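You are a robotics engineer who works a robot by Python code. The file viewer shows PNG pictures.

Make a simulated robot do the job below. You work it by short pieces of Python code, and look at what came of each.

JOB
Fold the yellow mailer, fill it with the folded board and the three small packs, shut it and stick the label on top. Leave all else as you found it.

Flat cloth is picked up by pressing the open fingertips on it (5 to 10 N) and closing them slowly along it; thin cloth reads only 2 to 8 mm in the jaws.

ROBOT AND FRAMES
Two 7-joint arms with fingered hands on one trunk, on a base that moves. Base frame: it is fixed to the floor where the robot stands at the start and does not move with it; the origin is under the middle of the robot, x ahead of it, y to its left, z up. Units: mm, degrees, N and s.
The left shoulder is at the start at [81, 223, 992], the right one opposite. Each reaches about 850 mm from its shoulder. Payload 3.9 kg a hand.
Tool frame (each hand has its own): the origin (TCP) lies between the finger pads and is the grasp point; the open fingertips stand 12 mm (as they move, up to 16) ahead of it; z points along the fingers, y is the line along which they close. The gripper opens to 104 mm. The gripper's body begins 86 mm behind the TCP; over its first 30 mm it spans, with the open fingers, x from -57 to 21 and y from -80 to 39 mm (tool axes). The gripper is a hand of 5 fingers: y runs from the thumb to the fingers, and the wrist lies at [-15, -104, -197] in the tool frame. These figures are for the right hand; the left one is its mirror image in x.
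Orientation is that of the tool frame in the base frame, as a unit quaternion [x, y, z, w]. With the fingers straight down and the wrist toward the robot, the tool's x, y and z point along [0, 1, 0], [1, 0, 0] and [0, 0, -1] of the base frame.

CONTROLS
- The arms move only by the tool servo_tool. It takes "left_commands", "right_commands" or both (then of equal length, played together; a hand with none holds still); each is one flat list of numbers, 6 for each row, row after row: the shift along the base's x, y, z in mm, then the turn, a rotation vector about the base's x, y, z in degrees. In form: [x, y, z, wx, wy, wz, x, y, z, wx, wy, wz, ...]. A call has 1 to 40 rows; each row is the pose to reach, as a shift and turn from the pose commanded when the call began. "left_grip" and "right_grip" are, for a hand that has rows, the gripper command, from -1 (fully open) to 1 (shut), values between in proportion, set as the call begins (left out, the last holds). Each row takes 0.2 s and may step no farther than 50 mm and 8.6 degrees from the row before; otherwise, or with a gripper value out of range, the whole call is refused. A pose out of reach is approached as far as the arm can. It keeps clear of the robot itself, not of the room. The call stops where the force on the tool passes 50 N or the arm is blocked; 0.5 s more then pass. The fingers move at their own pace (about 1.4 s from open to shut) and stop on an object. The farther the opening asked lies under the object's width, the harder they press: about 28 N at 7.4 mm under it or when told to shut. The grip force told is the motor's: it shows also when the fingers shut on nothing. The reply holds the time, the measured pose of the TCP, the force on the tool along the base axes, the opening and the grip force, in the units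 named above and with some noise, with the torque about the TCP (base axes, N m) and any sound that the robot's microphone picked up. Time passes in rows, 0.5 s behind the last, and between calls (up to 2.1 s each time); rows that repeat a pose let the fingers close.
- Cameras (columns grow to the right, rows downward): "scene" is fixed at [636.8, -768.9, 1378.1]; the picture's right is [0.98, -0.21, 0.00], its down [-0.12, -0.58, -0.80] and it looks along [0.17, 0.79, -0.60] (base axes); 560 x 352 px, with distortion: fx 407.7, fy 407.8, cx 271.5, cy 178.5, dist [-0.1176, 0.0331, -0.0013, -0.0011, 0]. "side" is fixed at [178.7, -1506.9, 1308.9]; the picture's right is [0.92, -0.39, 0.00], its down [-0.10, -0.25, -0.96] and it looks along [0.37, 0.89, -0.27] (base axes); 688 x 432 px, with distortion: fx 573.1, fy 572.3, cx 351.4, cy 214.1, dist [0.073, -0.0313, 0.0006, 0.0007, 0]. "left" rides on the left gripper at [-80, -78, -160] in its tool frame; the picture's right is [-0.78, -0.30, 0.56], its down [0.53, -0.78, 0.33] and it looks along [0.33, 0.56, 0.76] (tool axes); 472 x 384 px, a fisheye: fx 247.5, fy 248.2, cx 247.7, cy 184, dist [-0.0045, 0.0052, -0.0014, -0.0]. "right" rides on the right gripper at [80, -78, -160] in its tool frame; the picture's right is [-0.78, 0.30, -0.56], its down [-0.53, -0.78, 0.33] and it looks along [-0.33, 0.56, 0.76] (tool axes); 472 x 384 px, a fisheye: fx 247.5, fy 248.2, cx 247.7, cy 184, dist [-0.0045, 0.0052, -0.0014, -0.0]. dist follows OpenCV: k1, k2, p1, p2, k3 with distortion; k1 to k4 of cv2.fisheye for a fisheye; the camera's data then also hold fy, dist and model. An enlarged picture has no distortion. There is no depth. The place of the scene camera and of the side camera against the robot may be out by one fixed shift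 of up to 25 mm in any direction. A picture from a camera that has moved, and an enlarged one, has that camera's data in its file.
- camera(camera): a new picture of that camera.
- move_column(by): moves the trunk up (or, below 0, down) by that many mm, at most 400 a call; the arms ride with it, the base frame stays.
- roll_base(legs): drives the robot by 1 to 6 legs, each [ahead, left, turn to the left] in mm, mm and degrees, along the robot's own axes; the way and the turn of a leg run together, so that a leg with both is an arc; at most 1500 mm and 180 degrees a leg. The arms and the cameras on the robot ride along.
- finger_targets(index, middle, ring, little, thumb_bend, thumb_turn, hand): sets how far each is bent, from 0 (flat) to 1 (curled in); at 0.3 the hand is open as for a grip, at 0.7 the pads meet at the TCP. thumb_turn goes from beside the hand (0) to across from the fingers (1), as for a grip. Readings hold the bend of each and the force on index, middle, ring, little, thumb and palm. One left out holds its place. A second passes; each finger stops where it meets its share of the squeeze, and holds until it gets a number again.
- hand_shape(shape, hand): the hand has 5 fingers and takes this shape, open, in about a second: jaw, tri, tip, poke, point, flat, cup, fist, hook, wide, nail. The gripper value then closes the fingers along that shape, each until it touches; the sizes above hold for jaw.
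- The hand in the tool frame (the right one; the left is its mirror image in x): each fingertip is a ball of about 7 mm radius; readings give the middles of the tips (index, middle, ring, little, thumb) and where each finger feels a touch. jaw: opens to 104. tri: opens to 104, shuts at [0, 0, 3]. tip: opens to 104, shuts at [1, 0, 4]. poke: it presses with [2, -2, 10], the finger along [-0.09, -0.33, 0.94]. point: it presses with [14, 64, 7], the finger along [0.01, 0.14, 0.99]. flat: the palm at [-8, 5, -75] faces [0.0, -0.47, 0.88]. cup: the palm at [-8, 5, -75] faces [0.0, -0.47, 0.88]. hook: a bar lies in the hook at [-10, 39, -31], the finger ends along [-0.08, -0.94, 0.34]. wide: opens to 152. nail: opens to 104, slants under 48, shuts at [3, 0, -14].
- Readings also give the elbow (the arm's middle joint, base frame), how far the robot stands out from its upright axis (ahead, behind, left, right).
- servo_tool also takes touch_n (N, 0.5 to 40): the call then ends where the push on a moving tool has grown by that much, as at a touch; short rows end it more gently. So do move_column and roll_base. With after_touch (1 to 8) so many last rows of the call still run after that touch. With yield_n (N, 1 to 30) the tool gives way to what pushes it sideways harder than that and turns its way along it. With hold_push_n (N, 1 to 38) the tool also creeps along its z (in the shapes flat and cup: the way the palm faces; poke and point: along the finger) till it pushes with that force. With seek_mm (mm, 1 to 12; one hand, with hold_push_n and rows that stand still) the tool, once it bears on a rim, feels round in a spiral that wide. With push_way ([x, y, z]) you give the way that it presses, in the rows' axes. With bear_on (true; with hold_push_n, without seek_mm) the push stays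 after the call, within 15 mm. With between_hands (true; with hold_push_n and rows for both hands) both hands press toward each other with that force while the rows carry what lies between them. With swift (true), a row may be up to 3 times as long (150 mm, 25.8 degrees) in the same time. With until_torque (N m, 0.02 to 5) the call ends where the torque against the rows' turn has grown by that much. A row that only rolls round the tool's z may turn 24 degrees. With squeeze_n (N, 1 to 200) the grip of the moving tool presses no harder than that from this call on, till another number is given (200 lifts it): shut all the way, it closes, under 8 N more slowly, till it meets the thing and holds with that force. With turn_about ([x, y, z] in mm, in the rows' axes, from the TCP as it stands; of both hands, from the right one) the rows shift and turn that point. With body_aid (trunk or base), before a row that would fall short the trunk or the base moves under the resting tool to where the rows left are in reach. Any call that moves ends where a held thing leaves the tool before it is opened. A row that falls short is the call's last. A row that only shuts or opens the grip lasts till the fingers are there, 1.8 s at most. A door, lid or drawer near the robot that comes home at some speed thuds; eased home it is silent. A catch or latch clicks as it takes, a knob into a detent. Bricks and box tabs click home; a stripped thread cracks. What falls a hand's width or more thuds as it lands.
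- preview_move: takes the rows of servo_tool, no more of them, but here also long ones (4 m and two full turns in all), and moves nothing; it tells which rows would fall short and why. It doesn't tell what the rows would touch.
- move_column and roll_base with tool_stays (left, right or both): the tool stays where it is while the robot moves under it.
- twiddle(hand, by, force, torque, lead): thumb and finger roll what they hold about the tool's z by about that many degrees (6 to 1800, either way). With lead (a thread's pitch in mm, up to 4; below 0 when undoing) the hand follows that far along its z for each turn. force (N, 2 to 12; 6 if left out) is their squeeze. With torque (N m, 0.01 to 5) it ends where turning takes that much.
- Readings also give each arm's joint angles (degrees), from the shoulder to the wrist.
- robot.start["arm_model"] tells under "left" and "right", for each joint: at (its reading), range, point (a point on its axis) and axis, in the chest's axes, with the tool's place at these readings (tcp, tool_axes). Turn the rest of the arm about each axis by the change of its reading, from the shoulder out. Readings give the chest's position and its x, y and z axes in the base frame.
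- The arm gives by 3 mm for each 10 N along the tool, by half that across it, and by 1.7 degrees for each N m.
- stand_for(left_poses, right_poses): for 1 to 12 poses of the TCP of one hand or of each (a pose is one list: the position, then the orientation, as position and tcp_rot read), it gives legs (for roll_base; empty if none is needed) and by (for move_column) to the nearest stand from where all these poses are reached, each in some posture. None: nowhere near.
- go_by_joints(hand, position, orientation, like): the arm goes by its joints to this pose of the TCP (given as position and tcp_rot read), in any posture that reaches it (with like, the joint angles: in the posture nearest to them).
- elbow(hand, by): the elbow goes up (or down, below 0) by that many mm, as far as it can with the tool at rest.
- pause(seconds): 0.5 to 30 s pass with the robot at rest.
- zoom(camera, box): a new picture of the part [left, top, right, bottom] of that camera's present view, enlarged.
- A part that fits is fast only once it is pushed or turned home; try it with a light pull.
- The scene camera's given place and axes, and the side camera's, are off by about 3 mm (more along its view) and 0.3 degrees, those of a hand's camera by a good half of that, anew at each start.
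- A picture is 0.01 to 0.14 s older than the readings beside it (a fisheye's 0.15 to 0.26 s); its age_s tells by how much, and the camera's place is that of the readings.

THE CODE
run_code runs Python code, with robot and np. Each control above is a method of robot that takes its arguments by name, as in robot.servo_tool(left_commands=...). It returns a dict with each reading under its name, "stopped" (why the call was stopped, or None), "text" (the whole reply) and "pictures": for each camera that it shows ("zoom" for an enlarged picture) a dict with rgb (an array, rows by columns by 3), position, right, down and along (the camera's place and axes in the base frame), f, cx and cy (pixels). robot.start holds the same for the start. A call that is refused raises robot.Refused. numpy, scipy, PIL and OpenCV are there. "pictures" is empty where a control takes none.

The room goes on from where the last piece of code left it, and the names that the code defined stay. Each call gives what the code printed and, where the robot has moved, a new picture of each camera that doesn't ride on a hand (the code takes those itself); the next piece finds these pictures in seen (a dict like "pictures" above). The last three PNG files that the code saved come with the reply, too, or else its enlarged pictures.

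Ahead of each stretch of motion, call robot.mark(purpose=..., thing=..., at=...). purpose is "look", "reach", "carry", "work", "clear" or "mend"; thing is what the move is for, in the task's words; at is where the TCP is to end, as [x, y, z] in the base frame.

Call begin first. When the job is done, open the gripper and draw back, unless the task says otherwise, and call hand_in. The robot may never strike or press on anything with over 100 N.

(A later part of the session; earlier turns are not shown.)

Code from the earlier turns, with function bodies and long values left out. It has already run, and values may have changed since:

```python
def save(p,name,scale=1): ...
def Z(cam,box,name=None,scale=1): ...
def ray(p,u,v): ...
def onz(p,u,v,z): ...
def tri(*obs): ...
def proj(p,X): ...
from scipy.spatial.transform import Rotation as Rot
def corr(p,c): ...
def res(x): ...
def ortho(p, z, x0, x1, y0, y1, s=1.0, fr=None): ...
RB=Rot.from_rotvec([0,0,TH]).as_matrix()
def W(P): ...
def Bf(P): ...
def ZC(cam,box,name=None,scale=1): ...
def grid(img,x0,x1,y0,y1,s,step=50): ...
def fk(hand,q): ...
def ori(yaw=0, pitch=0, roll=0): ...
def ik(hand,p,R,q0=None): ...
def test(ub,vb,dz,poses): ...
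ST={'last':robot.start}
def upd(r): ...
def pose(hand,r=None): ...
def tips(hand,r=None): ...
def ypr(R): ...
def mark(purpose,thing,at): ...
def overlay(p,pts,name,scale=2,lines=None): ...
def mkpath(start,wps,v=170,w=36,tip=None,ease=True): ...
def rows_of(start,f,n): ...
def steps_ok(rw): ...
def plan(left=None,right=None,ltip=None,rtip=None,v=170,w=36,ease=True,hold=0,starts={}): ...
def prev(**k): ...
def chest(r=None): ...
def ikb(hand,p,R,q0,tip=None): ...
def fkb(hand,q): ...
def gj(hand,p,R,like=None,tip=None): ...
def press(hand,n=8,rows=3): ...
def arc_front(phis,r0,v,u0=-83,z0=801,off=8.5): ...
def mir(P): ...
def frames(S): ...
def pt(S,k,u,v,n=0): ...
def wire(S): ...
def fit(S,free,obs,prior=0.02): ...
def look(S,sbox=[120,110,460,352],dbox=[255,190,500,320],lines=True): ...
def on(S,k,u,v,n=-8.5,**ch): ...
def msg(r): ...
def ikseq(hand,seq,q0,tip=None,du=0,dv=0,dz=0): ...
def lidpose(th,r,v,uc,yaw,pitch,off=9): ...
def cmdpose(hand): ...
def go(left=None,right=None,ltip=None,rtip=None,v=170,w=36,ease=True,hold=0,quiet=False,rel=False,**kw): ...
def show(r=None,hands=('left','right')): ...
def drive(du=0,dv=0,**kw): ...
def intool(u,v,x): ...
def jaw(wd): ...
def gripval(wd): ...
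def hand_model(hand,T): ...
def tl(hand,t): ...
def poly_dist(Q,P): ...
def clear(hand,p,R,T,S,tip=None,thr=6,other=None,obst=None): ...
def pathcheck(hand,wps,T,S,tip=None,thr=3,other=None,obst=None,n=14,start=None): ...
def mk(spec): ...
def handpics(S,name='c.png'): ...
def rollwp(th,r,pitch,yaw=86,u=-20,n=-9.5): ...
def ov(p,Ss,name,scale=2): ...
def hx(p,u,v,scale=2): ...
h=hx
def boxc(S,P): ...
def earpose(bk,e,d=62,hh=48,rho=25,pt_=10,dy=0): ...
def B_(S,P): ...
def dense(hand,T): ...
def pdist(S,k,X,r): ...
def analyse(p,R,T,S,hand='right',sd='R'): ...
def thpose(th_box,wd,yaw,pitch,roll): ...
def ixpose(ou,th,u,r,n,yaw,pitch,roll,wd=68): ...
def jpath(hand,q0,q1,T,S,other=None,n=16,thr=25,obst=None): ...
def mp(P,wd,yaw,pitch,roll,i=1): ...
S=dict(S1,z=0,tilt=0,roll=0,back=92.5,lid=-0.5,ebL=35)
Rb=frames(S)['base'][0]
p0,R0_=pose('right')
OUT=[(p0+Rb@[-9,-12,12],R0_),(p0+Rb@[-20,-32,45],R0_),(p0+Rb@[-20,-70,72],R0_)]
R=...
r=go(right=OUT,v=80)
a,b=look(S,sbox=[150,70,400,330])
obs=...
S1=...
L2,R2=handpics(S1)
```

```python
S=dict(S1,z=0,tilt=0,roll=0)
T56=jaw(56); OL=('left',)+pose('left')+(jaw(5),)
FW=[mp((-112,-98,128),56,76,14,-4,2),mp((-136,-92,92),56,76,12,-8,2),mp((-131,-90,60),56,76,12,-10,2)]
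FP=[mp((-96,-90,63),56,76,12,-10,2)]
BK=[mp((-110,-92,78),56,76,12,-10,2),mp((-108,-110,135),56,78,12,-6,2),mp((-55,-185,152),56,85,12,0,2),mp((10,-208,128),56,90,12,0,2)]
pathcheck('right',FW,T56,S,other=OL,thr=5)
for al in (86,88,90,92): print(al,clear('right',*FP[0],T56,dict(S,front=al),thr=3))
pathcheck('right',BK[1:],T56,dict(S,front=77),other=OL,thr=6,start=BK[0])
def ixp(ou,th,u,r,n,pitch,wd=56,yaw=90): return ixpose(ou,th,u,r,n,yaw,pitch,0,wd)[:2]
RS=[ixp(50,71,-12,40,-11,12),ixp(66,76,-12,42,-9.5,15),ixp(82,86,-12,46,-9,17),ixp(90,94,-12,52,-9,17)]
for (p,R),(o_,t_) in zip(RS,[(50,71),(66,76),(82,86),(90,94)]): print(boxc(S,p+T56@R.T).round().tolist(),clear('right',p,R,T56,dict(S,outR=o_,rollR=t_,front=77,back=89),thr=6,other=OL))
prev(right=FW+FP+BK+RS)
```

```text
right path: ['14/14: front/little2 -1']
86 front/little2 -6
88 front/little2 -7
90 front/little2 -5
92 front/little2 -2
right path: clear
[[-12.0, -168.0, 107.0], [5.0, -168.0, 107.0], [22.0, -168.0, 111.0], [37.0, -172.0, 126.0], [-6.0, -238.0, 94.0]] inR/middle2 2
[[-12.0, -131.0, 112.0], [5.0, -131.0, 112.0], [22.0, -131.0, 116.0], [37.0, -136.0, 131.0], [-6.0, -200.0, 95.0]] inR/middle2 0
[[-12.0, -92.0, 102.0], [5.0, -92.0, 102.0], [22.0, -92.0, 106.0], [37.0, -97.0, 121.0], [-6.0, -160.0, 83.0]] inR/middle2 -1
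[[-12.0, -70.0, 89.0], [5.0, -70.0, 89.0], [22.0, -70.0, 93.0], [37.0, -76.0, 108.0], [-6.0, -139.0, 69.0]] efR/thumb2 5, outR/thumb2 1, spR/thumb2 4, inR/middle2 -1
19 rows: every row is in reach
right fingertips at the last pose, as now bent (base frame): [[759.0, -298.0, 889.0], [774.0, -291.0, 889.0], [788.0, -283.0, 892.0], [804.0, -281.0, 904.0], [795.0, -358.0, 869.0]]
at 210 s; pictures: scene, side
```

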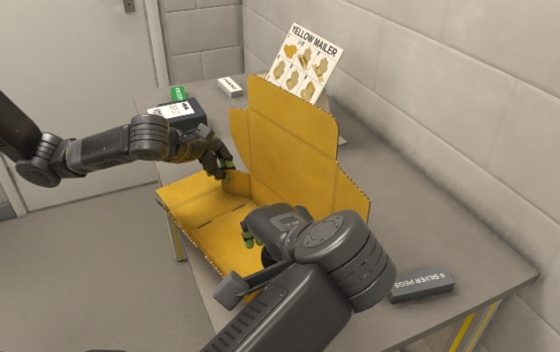

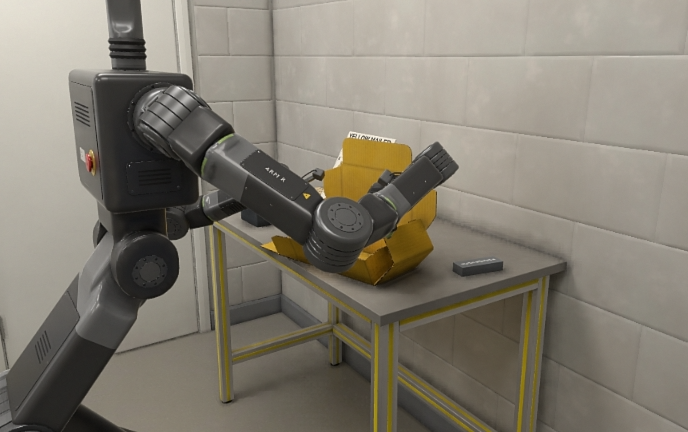

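```python
FW=[mp((-100,-92,142),56,76,14,-2,3),mp((-126,-76,100),56,76,12,0,3),mp((-123,-70,62),56,76,12,0,3)]
FP=[mp((-100,-70,63),56,76,12,0,3)]
BK=[mp((-110,-76,80),56,76,12,0,3),mp((-98,-108,148),56,78,12,0,3),mp((-55,-185,152),56,85,12,0,2),mp((12,-205,126),56,90,12,0,2)]
pathcheck('right',FW,T56,S,other=OL,thr=4)
print([ (al,clear('right',*FP[0],T56,dict(S,front=al),thr=3)) for al in (78,80,82)])
pathcheck('right',BK[1:],T56,dict(S,front=77),other=OL,thr=5,start=BK[0])
mark('mend','front wall of the yellow mailer: stand it up again',FP[0][0])
r=upd(robot.servo_tool(left_commands=[0]*6*2,hold_push_n=12,push_way=[0,0,-1],bear_on=True))
r=go(right=FW,v=130)
r=go(right=FP+BK[:1],v=45); show(r,['left'])
mark('reach','right side wall of the yellow mailer',BK[-1][0])
r=go(right=BK[1:],v=170); show(r,['left'])
S=dict(S,front=77)
a,b=look(S,sbox=[150,70,400,330])
L2,R2=handpics(S)
```

```text
right path: ['13/14: front/little2 1', '14/14: front/little2 -2']
[(78, 'front/little2 -6'), (80, 'front/little2 -4'), (82, 'front/little2 -2')]
right path: clear
t 213.3 stopped: None 
  right [-154.  -166.6  838.2] ypr [91.3 12.1 -0.1] F [ 0.2 -0.5 -0.2] w 56.1 ff [0.1, 0.0, 0.0, 0.2, 0.1, 0.0] q [23, 50, -35, 104, 96, -69, -67]
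     tips [[-160, -131, 841], [-144, -132, 841], [-128, -130, 845], [-113, -133, 857], [-153, -202, 827]]
t 215.1 stopped: None 
  right [-137.3 -168.6  858.3] ypr [91.2 12.1 -0.2] F [-1.1  0.  -0.6] w 56.1 ff [0.1, 0.0, 0.0, 0.2, 0.1, 0.0] q [27, 49, -35, 102, 97, -71, -65]
     tips [[-144, -133, 862], [-128, -134, 862], [-111, -132, 865], [-96, -132, 879], [-136, -204, 847]]
t 215.1 stopped: None 
  left [-10.3 147.1 846.9] ypr [ 48.6   7.7 -22.6] F [-0.3 -1.3 10.9] w 7.3 ff [16.0, 7.3, 0.0, 0.1, 22.9, 0.0] q [19, 13, -36, 107, -22, -90, 90]
     tips [[1, 150, 847], [-10, 163, 842], [-25, 170, 837], [-38, 183, 842], [-11, 146, 846]]
t 217.6 stopped: None 
  right [  38.6 -266.6  920.6] ypr [105.7  12.    0.4] F [-0.2 -0.5 -0.3] w 56.1 ff [0.0, 0.0, 0.0, 0.1, 0.1, 0.0] q [72, 24, -43, 21, 93, -107, -110]
     tips [[24, -234, 924], [39, -230, 924], [55, -224, 927], [69, -221, 940], [48, -301, 910]]
t 217.6 stopped: None 
  left [ -9.9 147.3 846.7] ypr [ 48.6   7.7 -22.6] F [-0.8 -0.3 11.5] w 7.4 ff [16.2, 7.5, 0.1, 0.0, 23.6, 0.0] q [19, 13, -36, 107, -22, -90, 90]
     tips [[1, 150, 847], [-9, 163, 842], [-25, 170, 837], [-38, 183, 842], [-10, 146, 845]]
at 218 s; pictures: scene, side, a.png, b.png, c.png
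```

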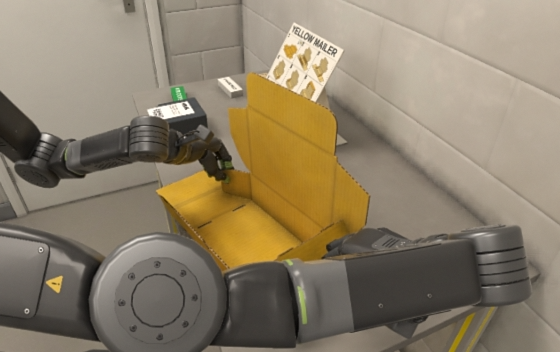

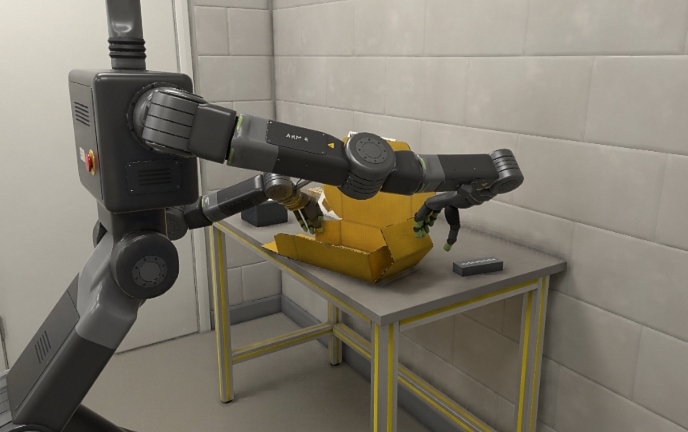

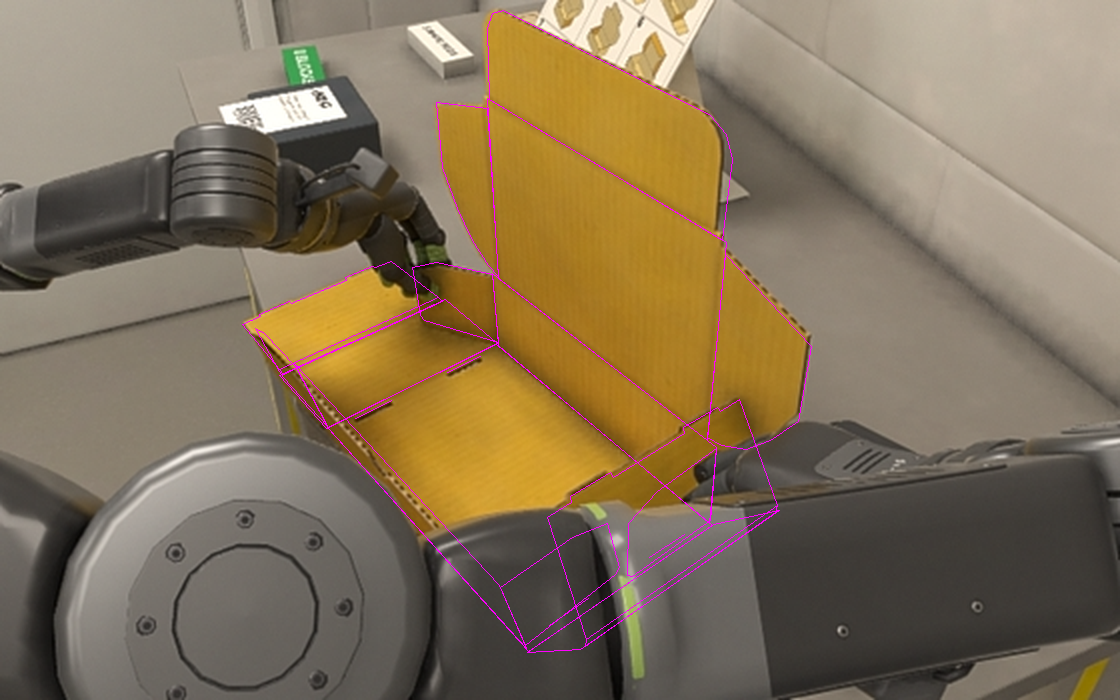

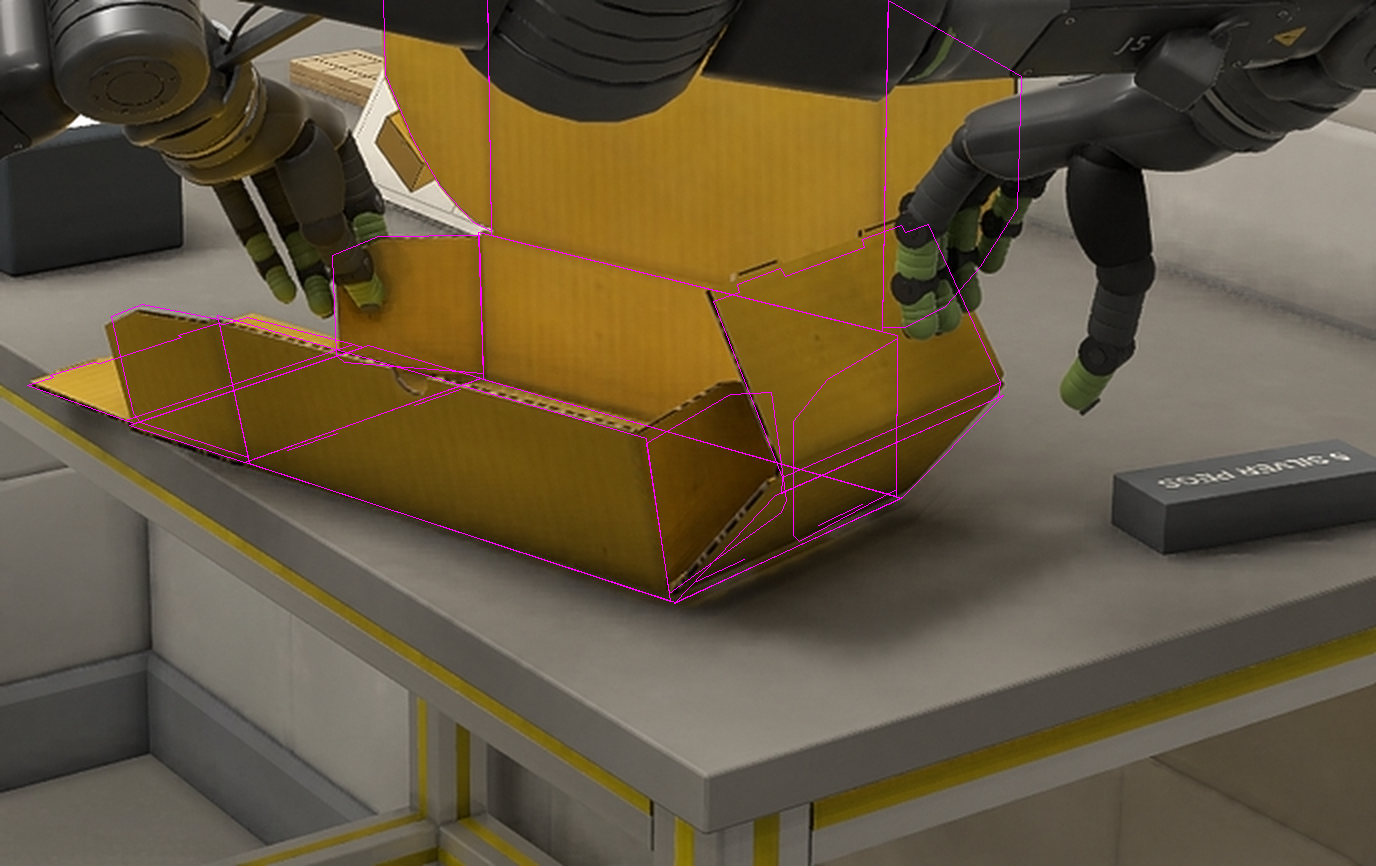

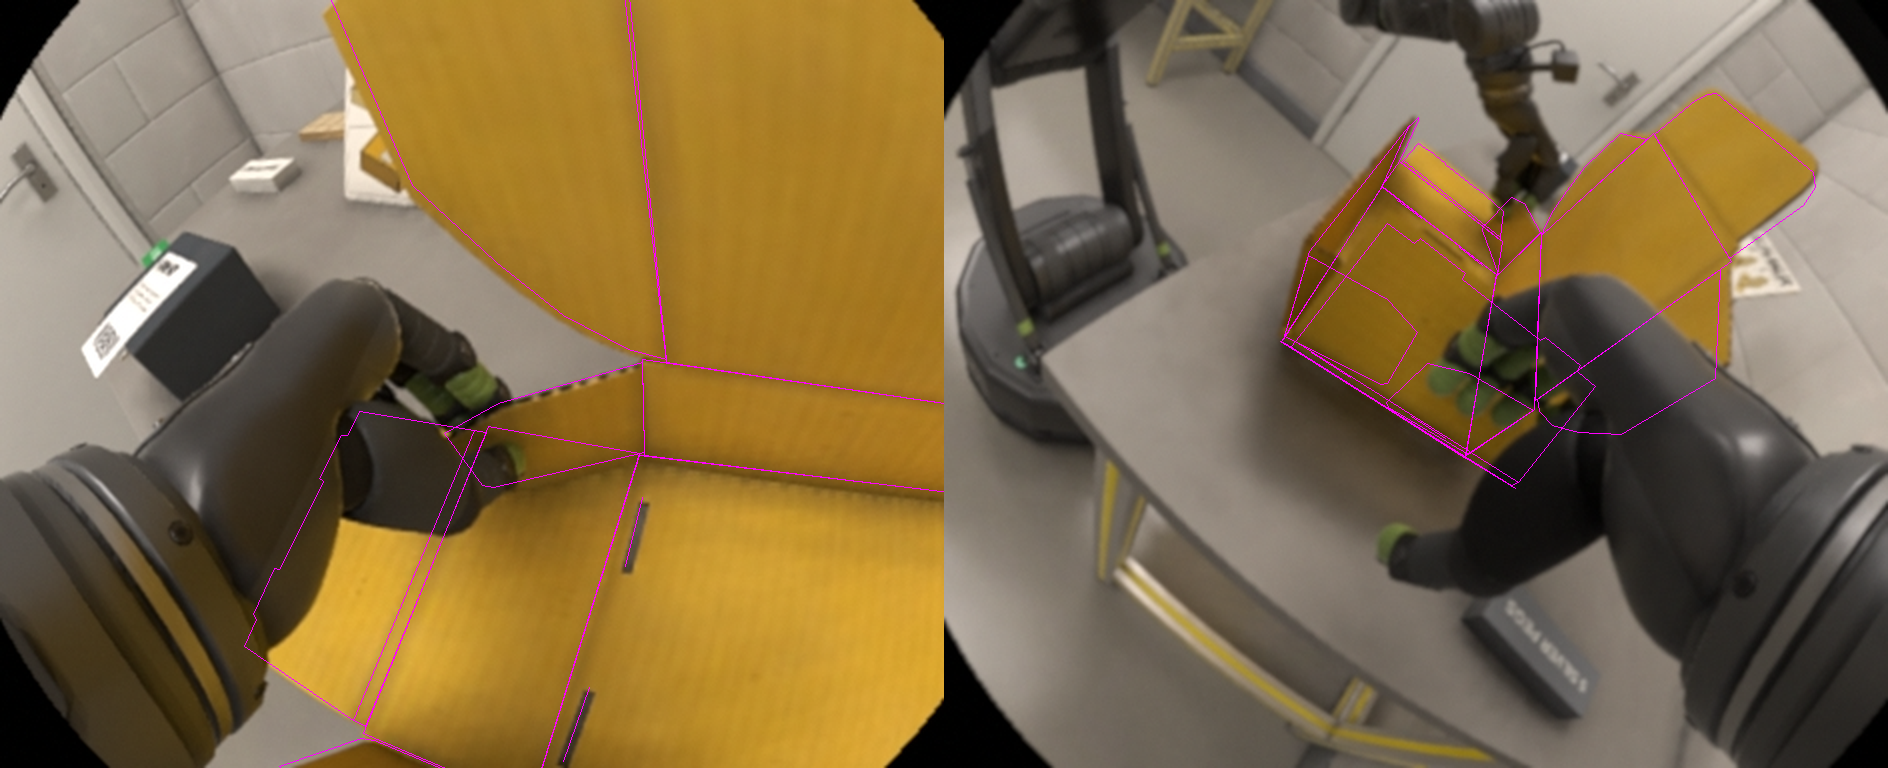

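```python
S=dict(S,front=75)
Rb=frames(S)['base'][0]; pl,Rl=pose('left')
tgt=np.array([-10.8,149,849.8])+Rb@[3,0,0]
mark('work','back wall of the yellow mailer: hold it upright',tgt)
r=go(left=[(tgt,Rot.from_rotvec(Rb[:,1]*np.radians(3.5)).as_matrix()@Rl)],v=20,w=10)
RS=[ixp(50,71,-4,42,-11,12),ixp(66,76,-4,42,-9.5,15),ixp(82,84,-4,46,-9,18),ixp(90,88,-4,51,-9,20)]
print(boxc(S,RS[-1][0]+T56@RS[-1][1].T).round())
mark('work','right side wall of the yellow mailer: fold it up and over',RS[-1][0])
r=go(right=RS,v=75,w=25); show(r,['left'])
S=dict(S,back=89,outR=90,rollR=88)
a,b=look(S,sbox=[150,70,400,330])
L2,R2=handpics(S)
```

```text
t 218.7 stopped: None 
  left [ -7.2 148.1 849.5] ypr [ 49.9   4.2 -20.1] F [-0.4 -0.1  1.8] w 7.4 ff [14.6, 6.5, 0.1, 0.0, 21.5, 0.0] q [21, 11, -34, 106, -19, -94, 87]
     tips [[4, 151, 849], [-7, 164, 844], [-23, 171, 840], [-36, 184, 846], [-8, 147, 848]]
[[  -4.  -72.   95.]
 [  13.  -72.   94.]
 [  30.  -73.   98.]
 [  45.  -79.  113.]
 [   2. -140.   71.]]
t 221.7 stopped: None 
  right [  21.1 -135.3  888. ] ypr [105.9  20.    0.1] F [-0.1 -1.   1.4] w 60.7 ff [0.1, 0.9, 0.0, 0.1, 1.0, 0.0] q [60, 20, -40, 41, 100, -96, -95]
     tips [[6, -103, 896], [22, -98, 897], [38, -94, 900], [52, -92, 913], [30, -168, 872]]
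t 221.7 stopped: None 
  left [ -5.7 148.6 849.8] ypr [ 50.1   4.2 -20.1] F [ 0.3 -1.   3.6] w 7.3 ff [14.5, 5.9, 0.1, 0.0, 20.9, 0.0] q [21, 11, -34, 106, -19, -94, 87]
     tips [[5, 152, 849], [-6, 165, 845], [-21, 171, 841], [-34, 184, 846], [-6, 147, 849]]
at 222 s; pictures: scene, side, a.png, b.png, c.png
```

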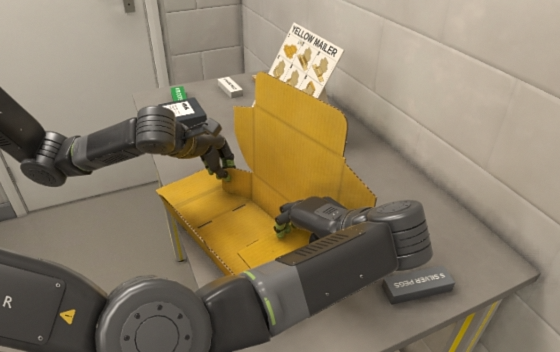

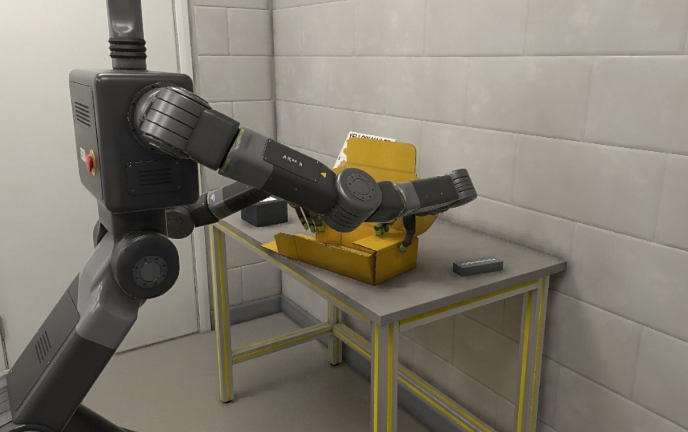

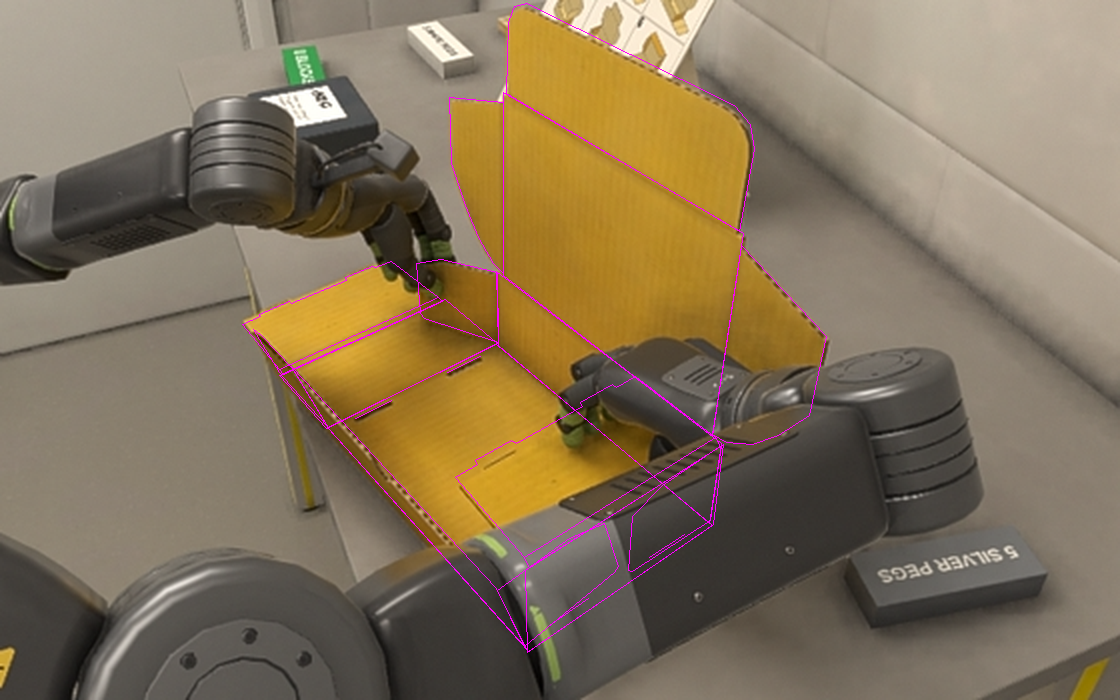

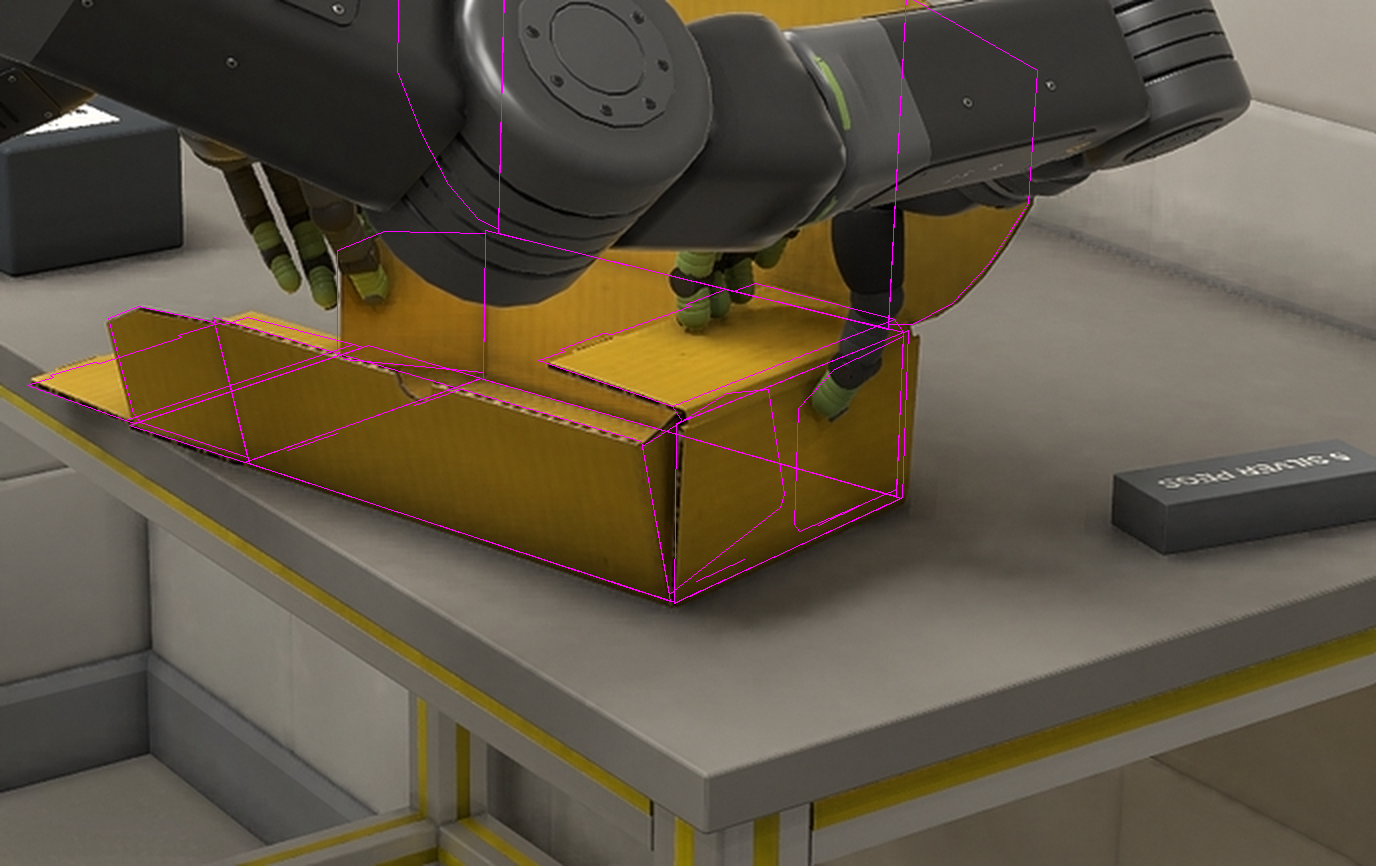

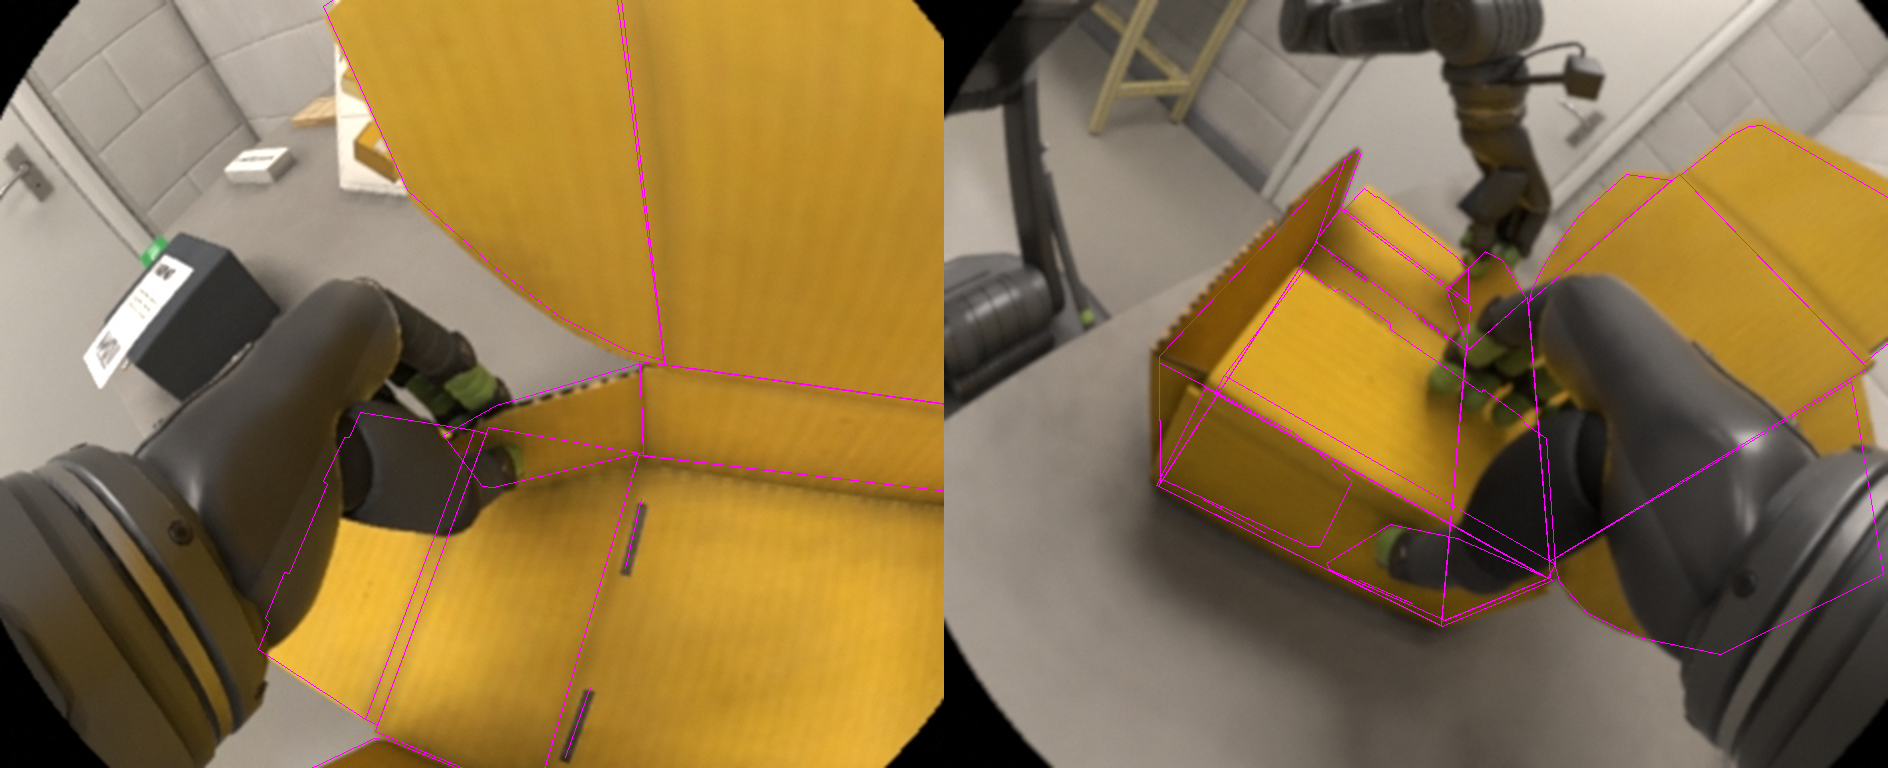

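```python
print(boxc(S,tips('right')).round())
G=[mp((13,-68,86),60,90,17,0)]
mark('work','right side wall of the yellow mailer: press it in and down',G[-1][0])
r=go(right=G,v=25,w=10)
Rb=frames(S)['base'][0]; vb=RB@Rb[:,1]
rows=np.array([np.r_[vb*x,0,0,0] for x in (0,.3,.6,1,1.3,1.6,2,2,2)])
r=upd(robot.servo_tool(right_commands=[round(float(x),2) for x in rows.ravel()],hold_push_n=16,push_way=[0,0,-1])); show(r)
def Fb(hand,r=None):
    r=r or ST['last']; return (np.array(r.get(hand+'_mean force',r[hand+'_ft_force']))@RB@frames(S)['base'][0]).round(1)
print('F box',Fb('right'),boxc(S,tips('right')).round())
S=dict(S,rollR=100)
a,b=look(S,sbox=[150,70,400,330])
L2,R2=handpics(S)
```

```text
[[  -3.  -71.   95.]
 [  14.  -70.   96.]
 [  30.  -71.   99.]
 [  45.  -73.  112.]
 [   3. -141.   71.]]
t 222.9 stopped: None 
  right [  19.8 -133.9  884.8] ypr [105.   17.7  -0.4] F [ 2.1 -2.9 12.6] w 49.4 ff [9.4, 3.1, 0.1, 0.0, 1.2, 0.0] q [59, 21, -40, 45, 99, -94, -93]
     tips [[6, -107, 890], [22, -99, 891], [39, -101, 892], [54, -100, 905], [27, -165, 871]]
t 224.8 stopped: None 
  left [ -6.3 148.3 850.1] ypr [ 49.9   4.5 -20.3] F [ 0.8 -0.1  2.5] w 6.3 ff [15.1, 5.2, 0.1, 0.0, 20.2, 0.0] q [21, 11, -34, 106, -19, -94, 87]
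     tips [[4, 153, 849], [-5, 164, 846], [-22, 171, 841], [-35, 184, 846], [-8, 147, 849]]
  right [  20.7 -132.7  884.6] ypr [105.1  18.   -0.3] F [ 2.9 -5.4 15.9] w 49.5 ff [13.8, 1.9, 0.1, 0.0, 1.3, 0.1] q [59, 21, -40, 45, 99, -94, -93]
     tips [[7, -106, 890], [23, -98, 891], [39, -100, 891], [55, -99, 905], [29, -163, 871]]
F box [ 1.4 -6.  15.9] [[  -2.  -74.   89.]
 [  15.  -71.   90.]
 [  30.  -77.   90.]
 [  45.  -80.  104.]
 [   3. -135.   70.]]
at 225 s; pictures: scene, side, a.png, b.png, c.png
```

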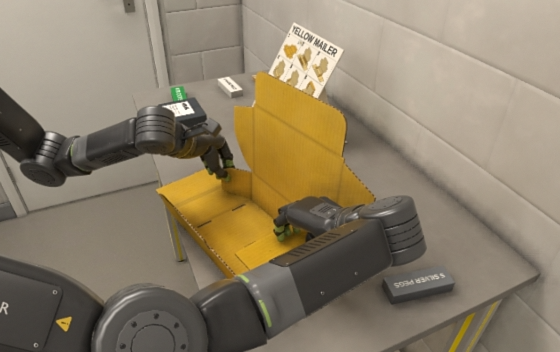

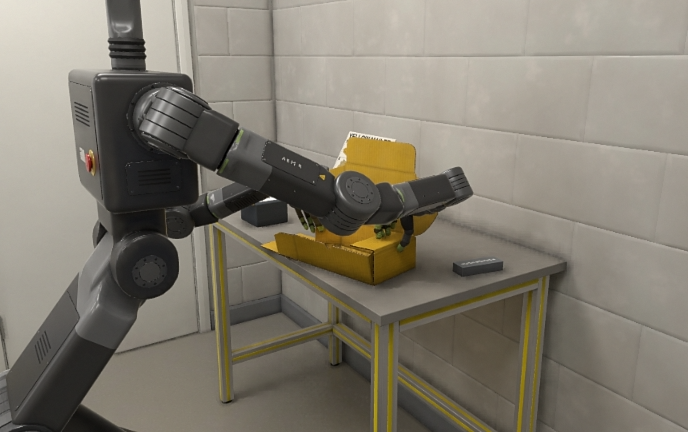

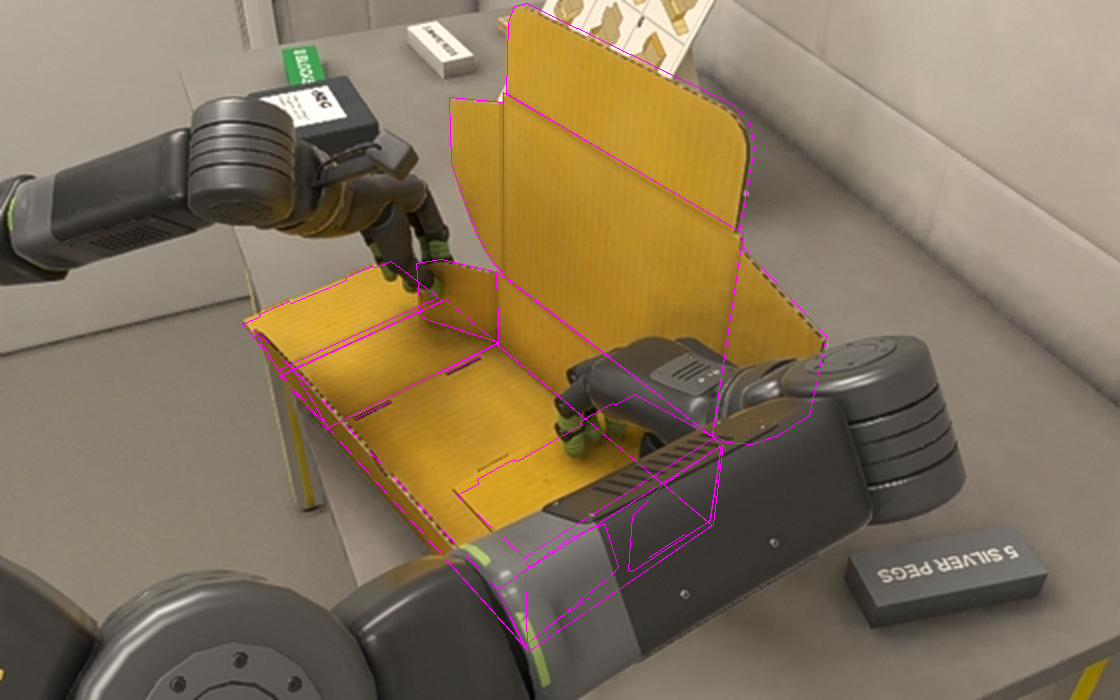

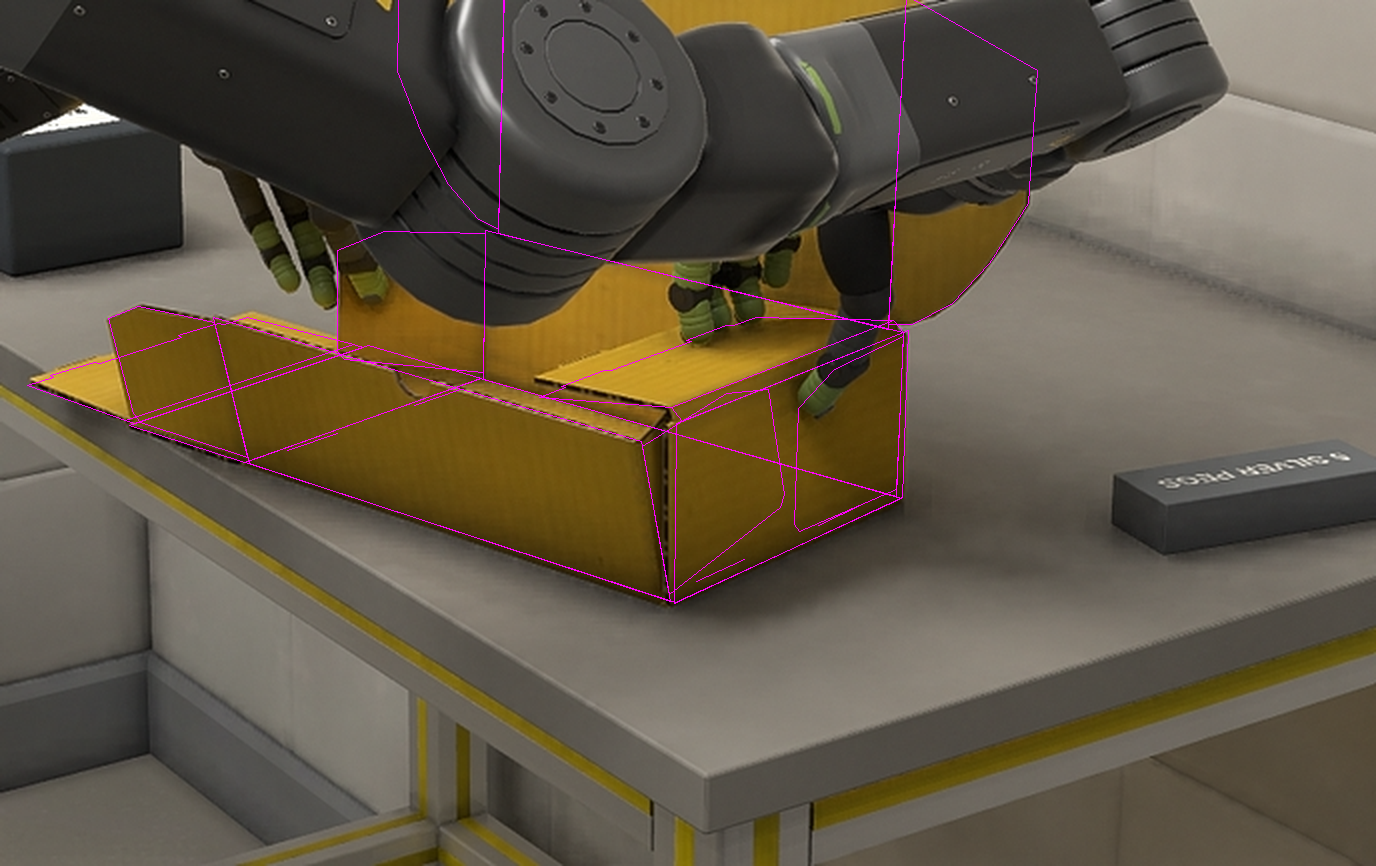

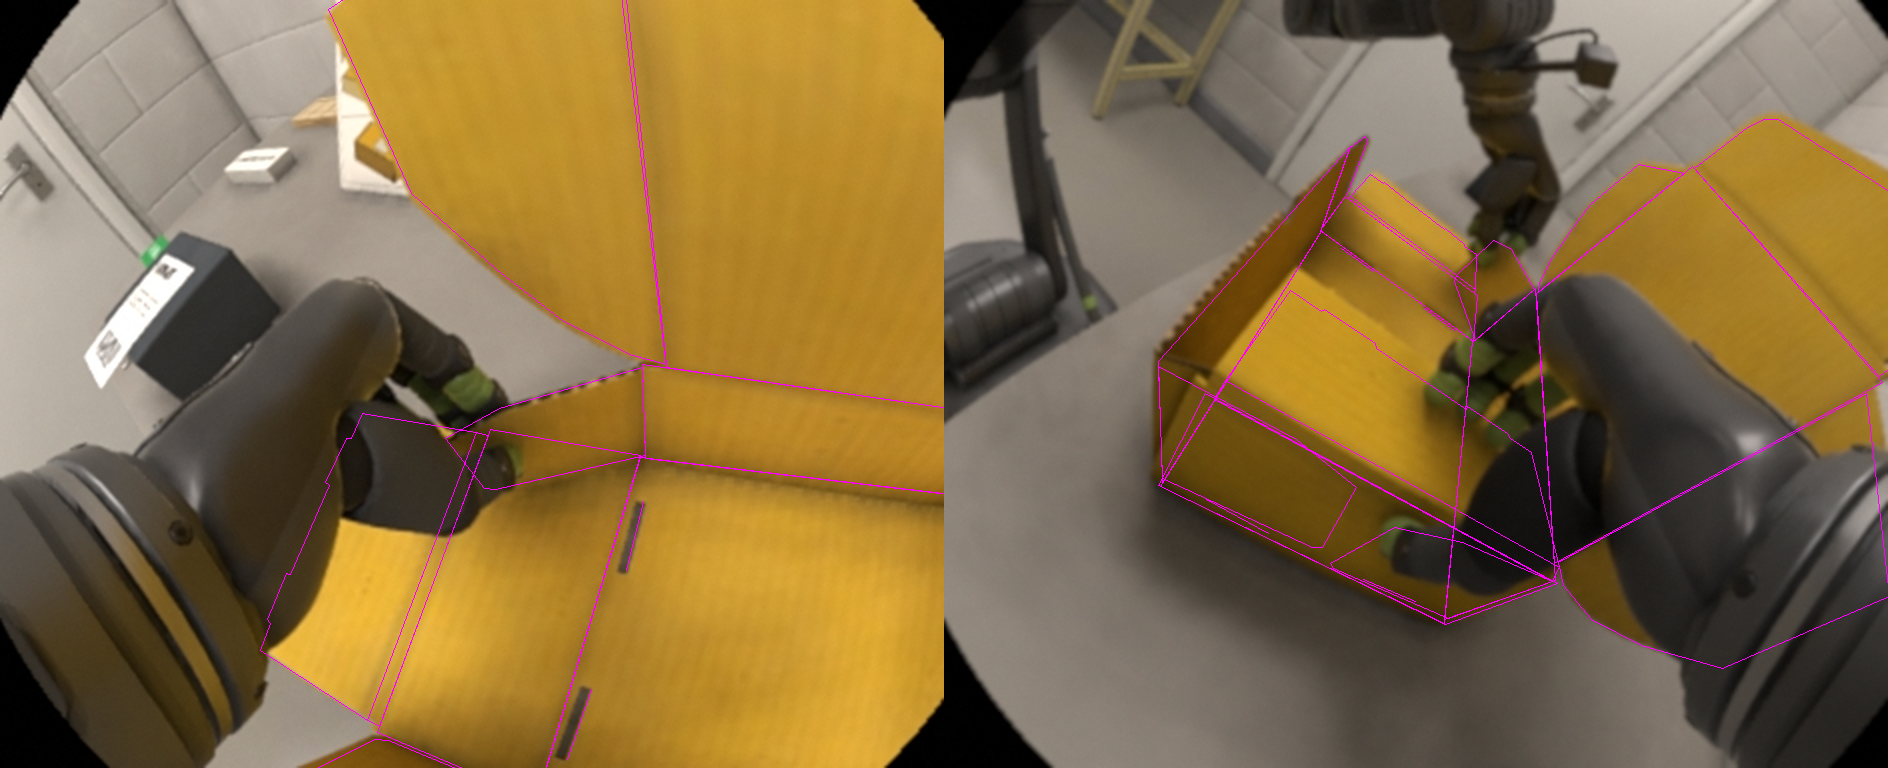

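```python
rows=np.array([[0,0,z,0,0,0] for z in (-.5,-1,-1.5,-1.5)])
r=upd(robot.servo_tool(right_commands=[float(x) for x in rows.ravel()],hold_push_n=5,push_way=[float(x) for x in vb],bear_on=True)); print(Fb('right'))
mark('clear','left back ear of the yellow mailer',pose('left')[0])
r=upd(robot.servo_tool(left_commands=[0]*6*3,left_grip=gripval(40))); show(r); print(Fb('right'))
S=dict(S,rollR=93)
a,b=look(S,sbox=[150,70,400,330])
L2,R2=handpics(S)
```

```text
[ 0.7 -4.8 17.9]
t 228.5 stopped: None 
  left [ -7.2 149.3 849.3] ypr [ 49.9   4.4 -20.2] F [ 0.1 -0.3  0.7] w 41.1 ff [0.0, 0.0, 0.0, 0.1, 0.0, 0.0] q [21, 12, -34, 106, -19, -94, 87]
     tips [[15, 166, 850], [3, 176, 843], [-10, 187, 841], [-23, 200, 849], [-24, 128, 845]]
  right [  20.8 -132.7  884.5] ypr [105.1  18.2  -0.3] F [ 1.3 -5.2 17.6] w 49.7 ff [14.5, 2.4, 0.0, 0.1, 1.1, 0.0] q [59, 21, -40, 44, 99, -95, -93]
     tips [[8, -106, 890], [23, -98, 891], [39, -100, 891], [55, -99, 905], [29, -163, 870]]
[-0.1 -5.3 17.6]
at 228 s; pictures: scene, side, a.png, b.png, c.png
```

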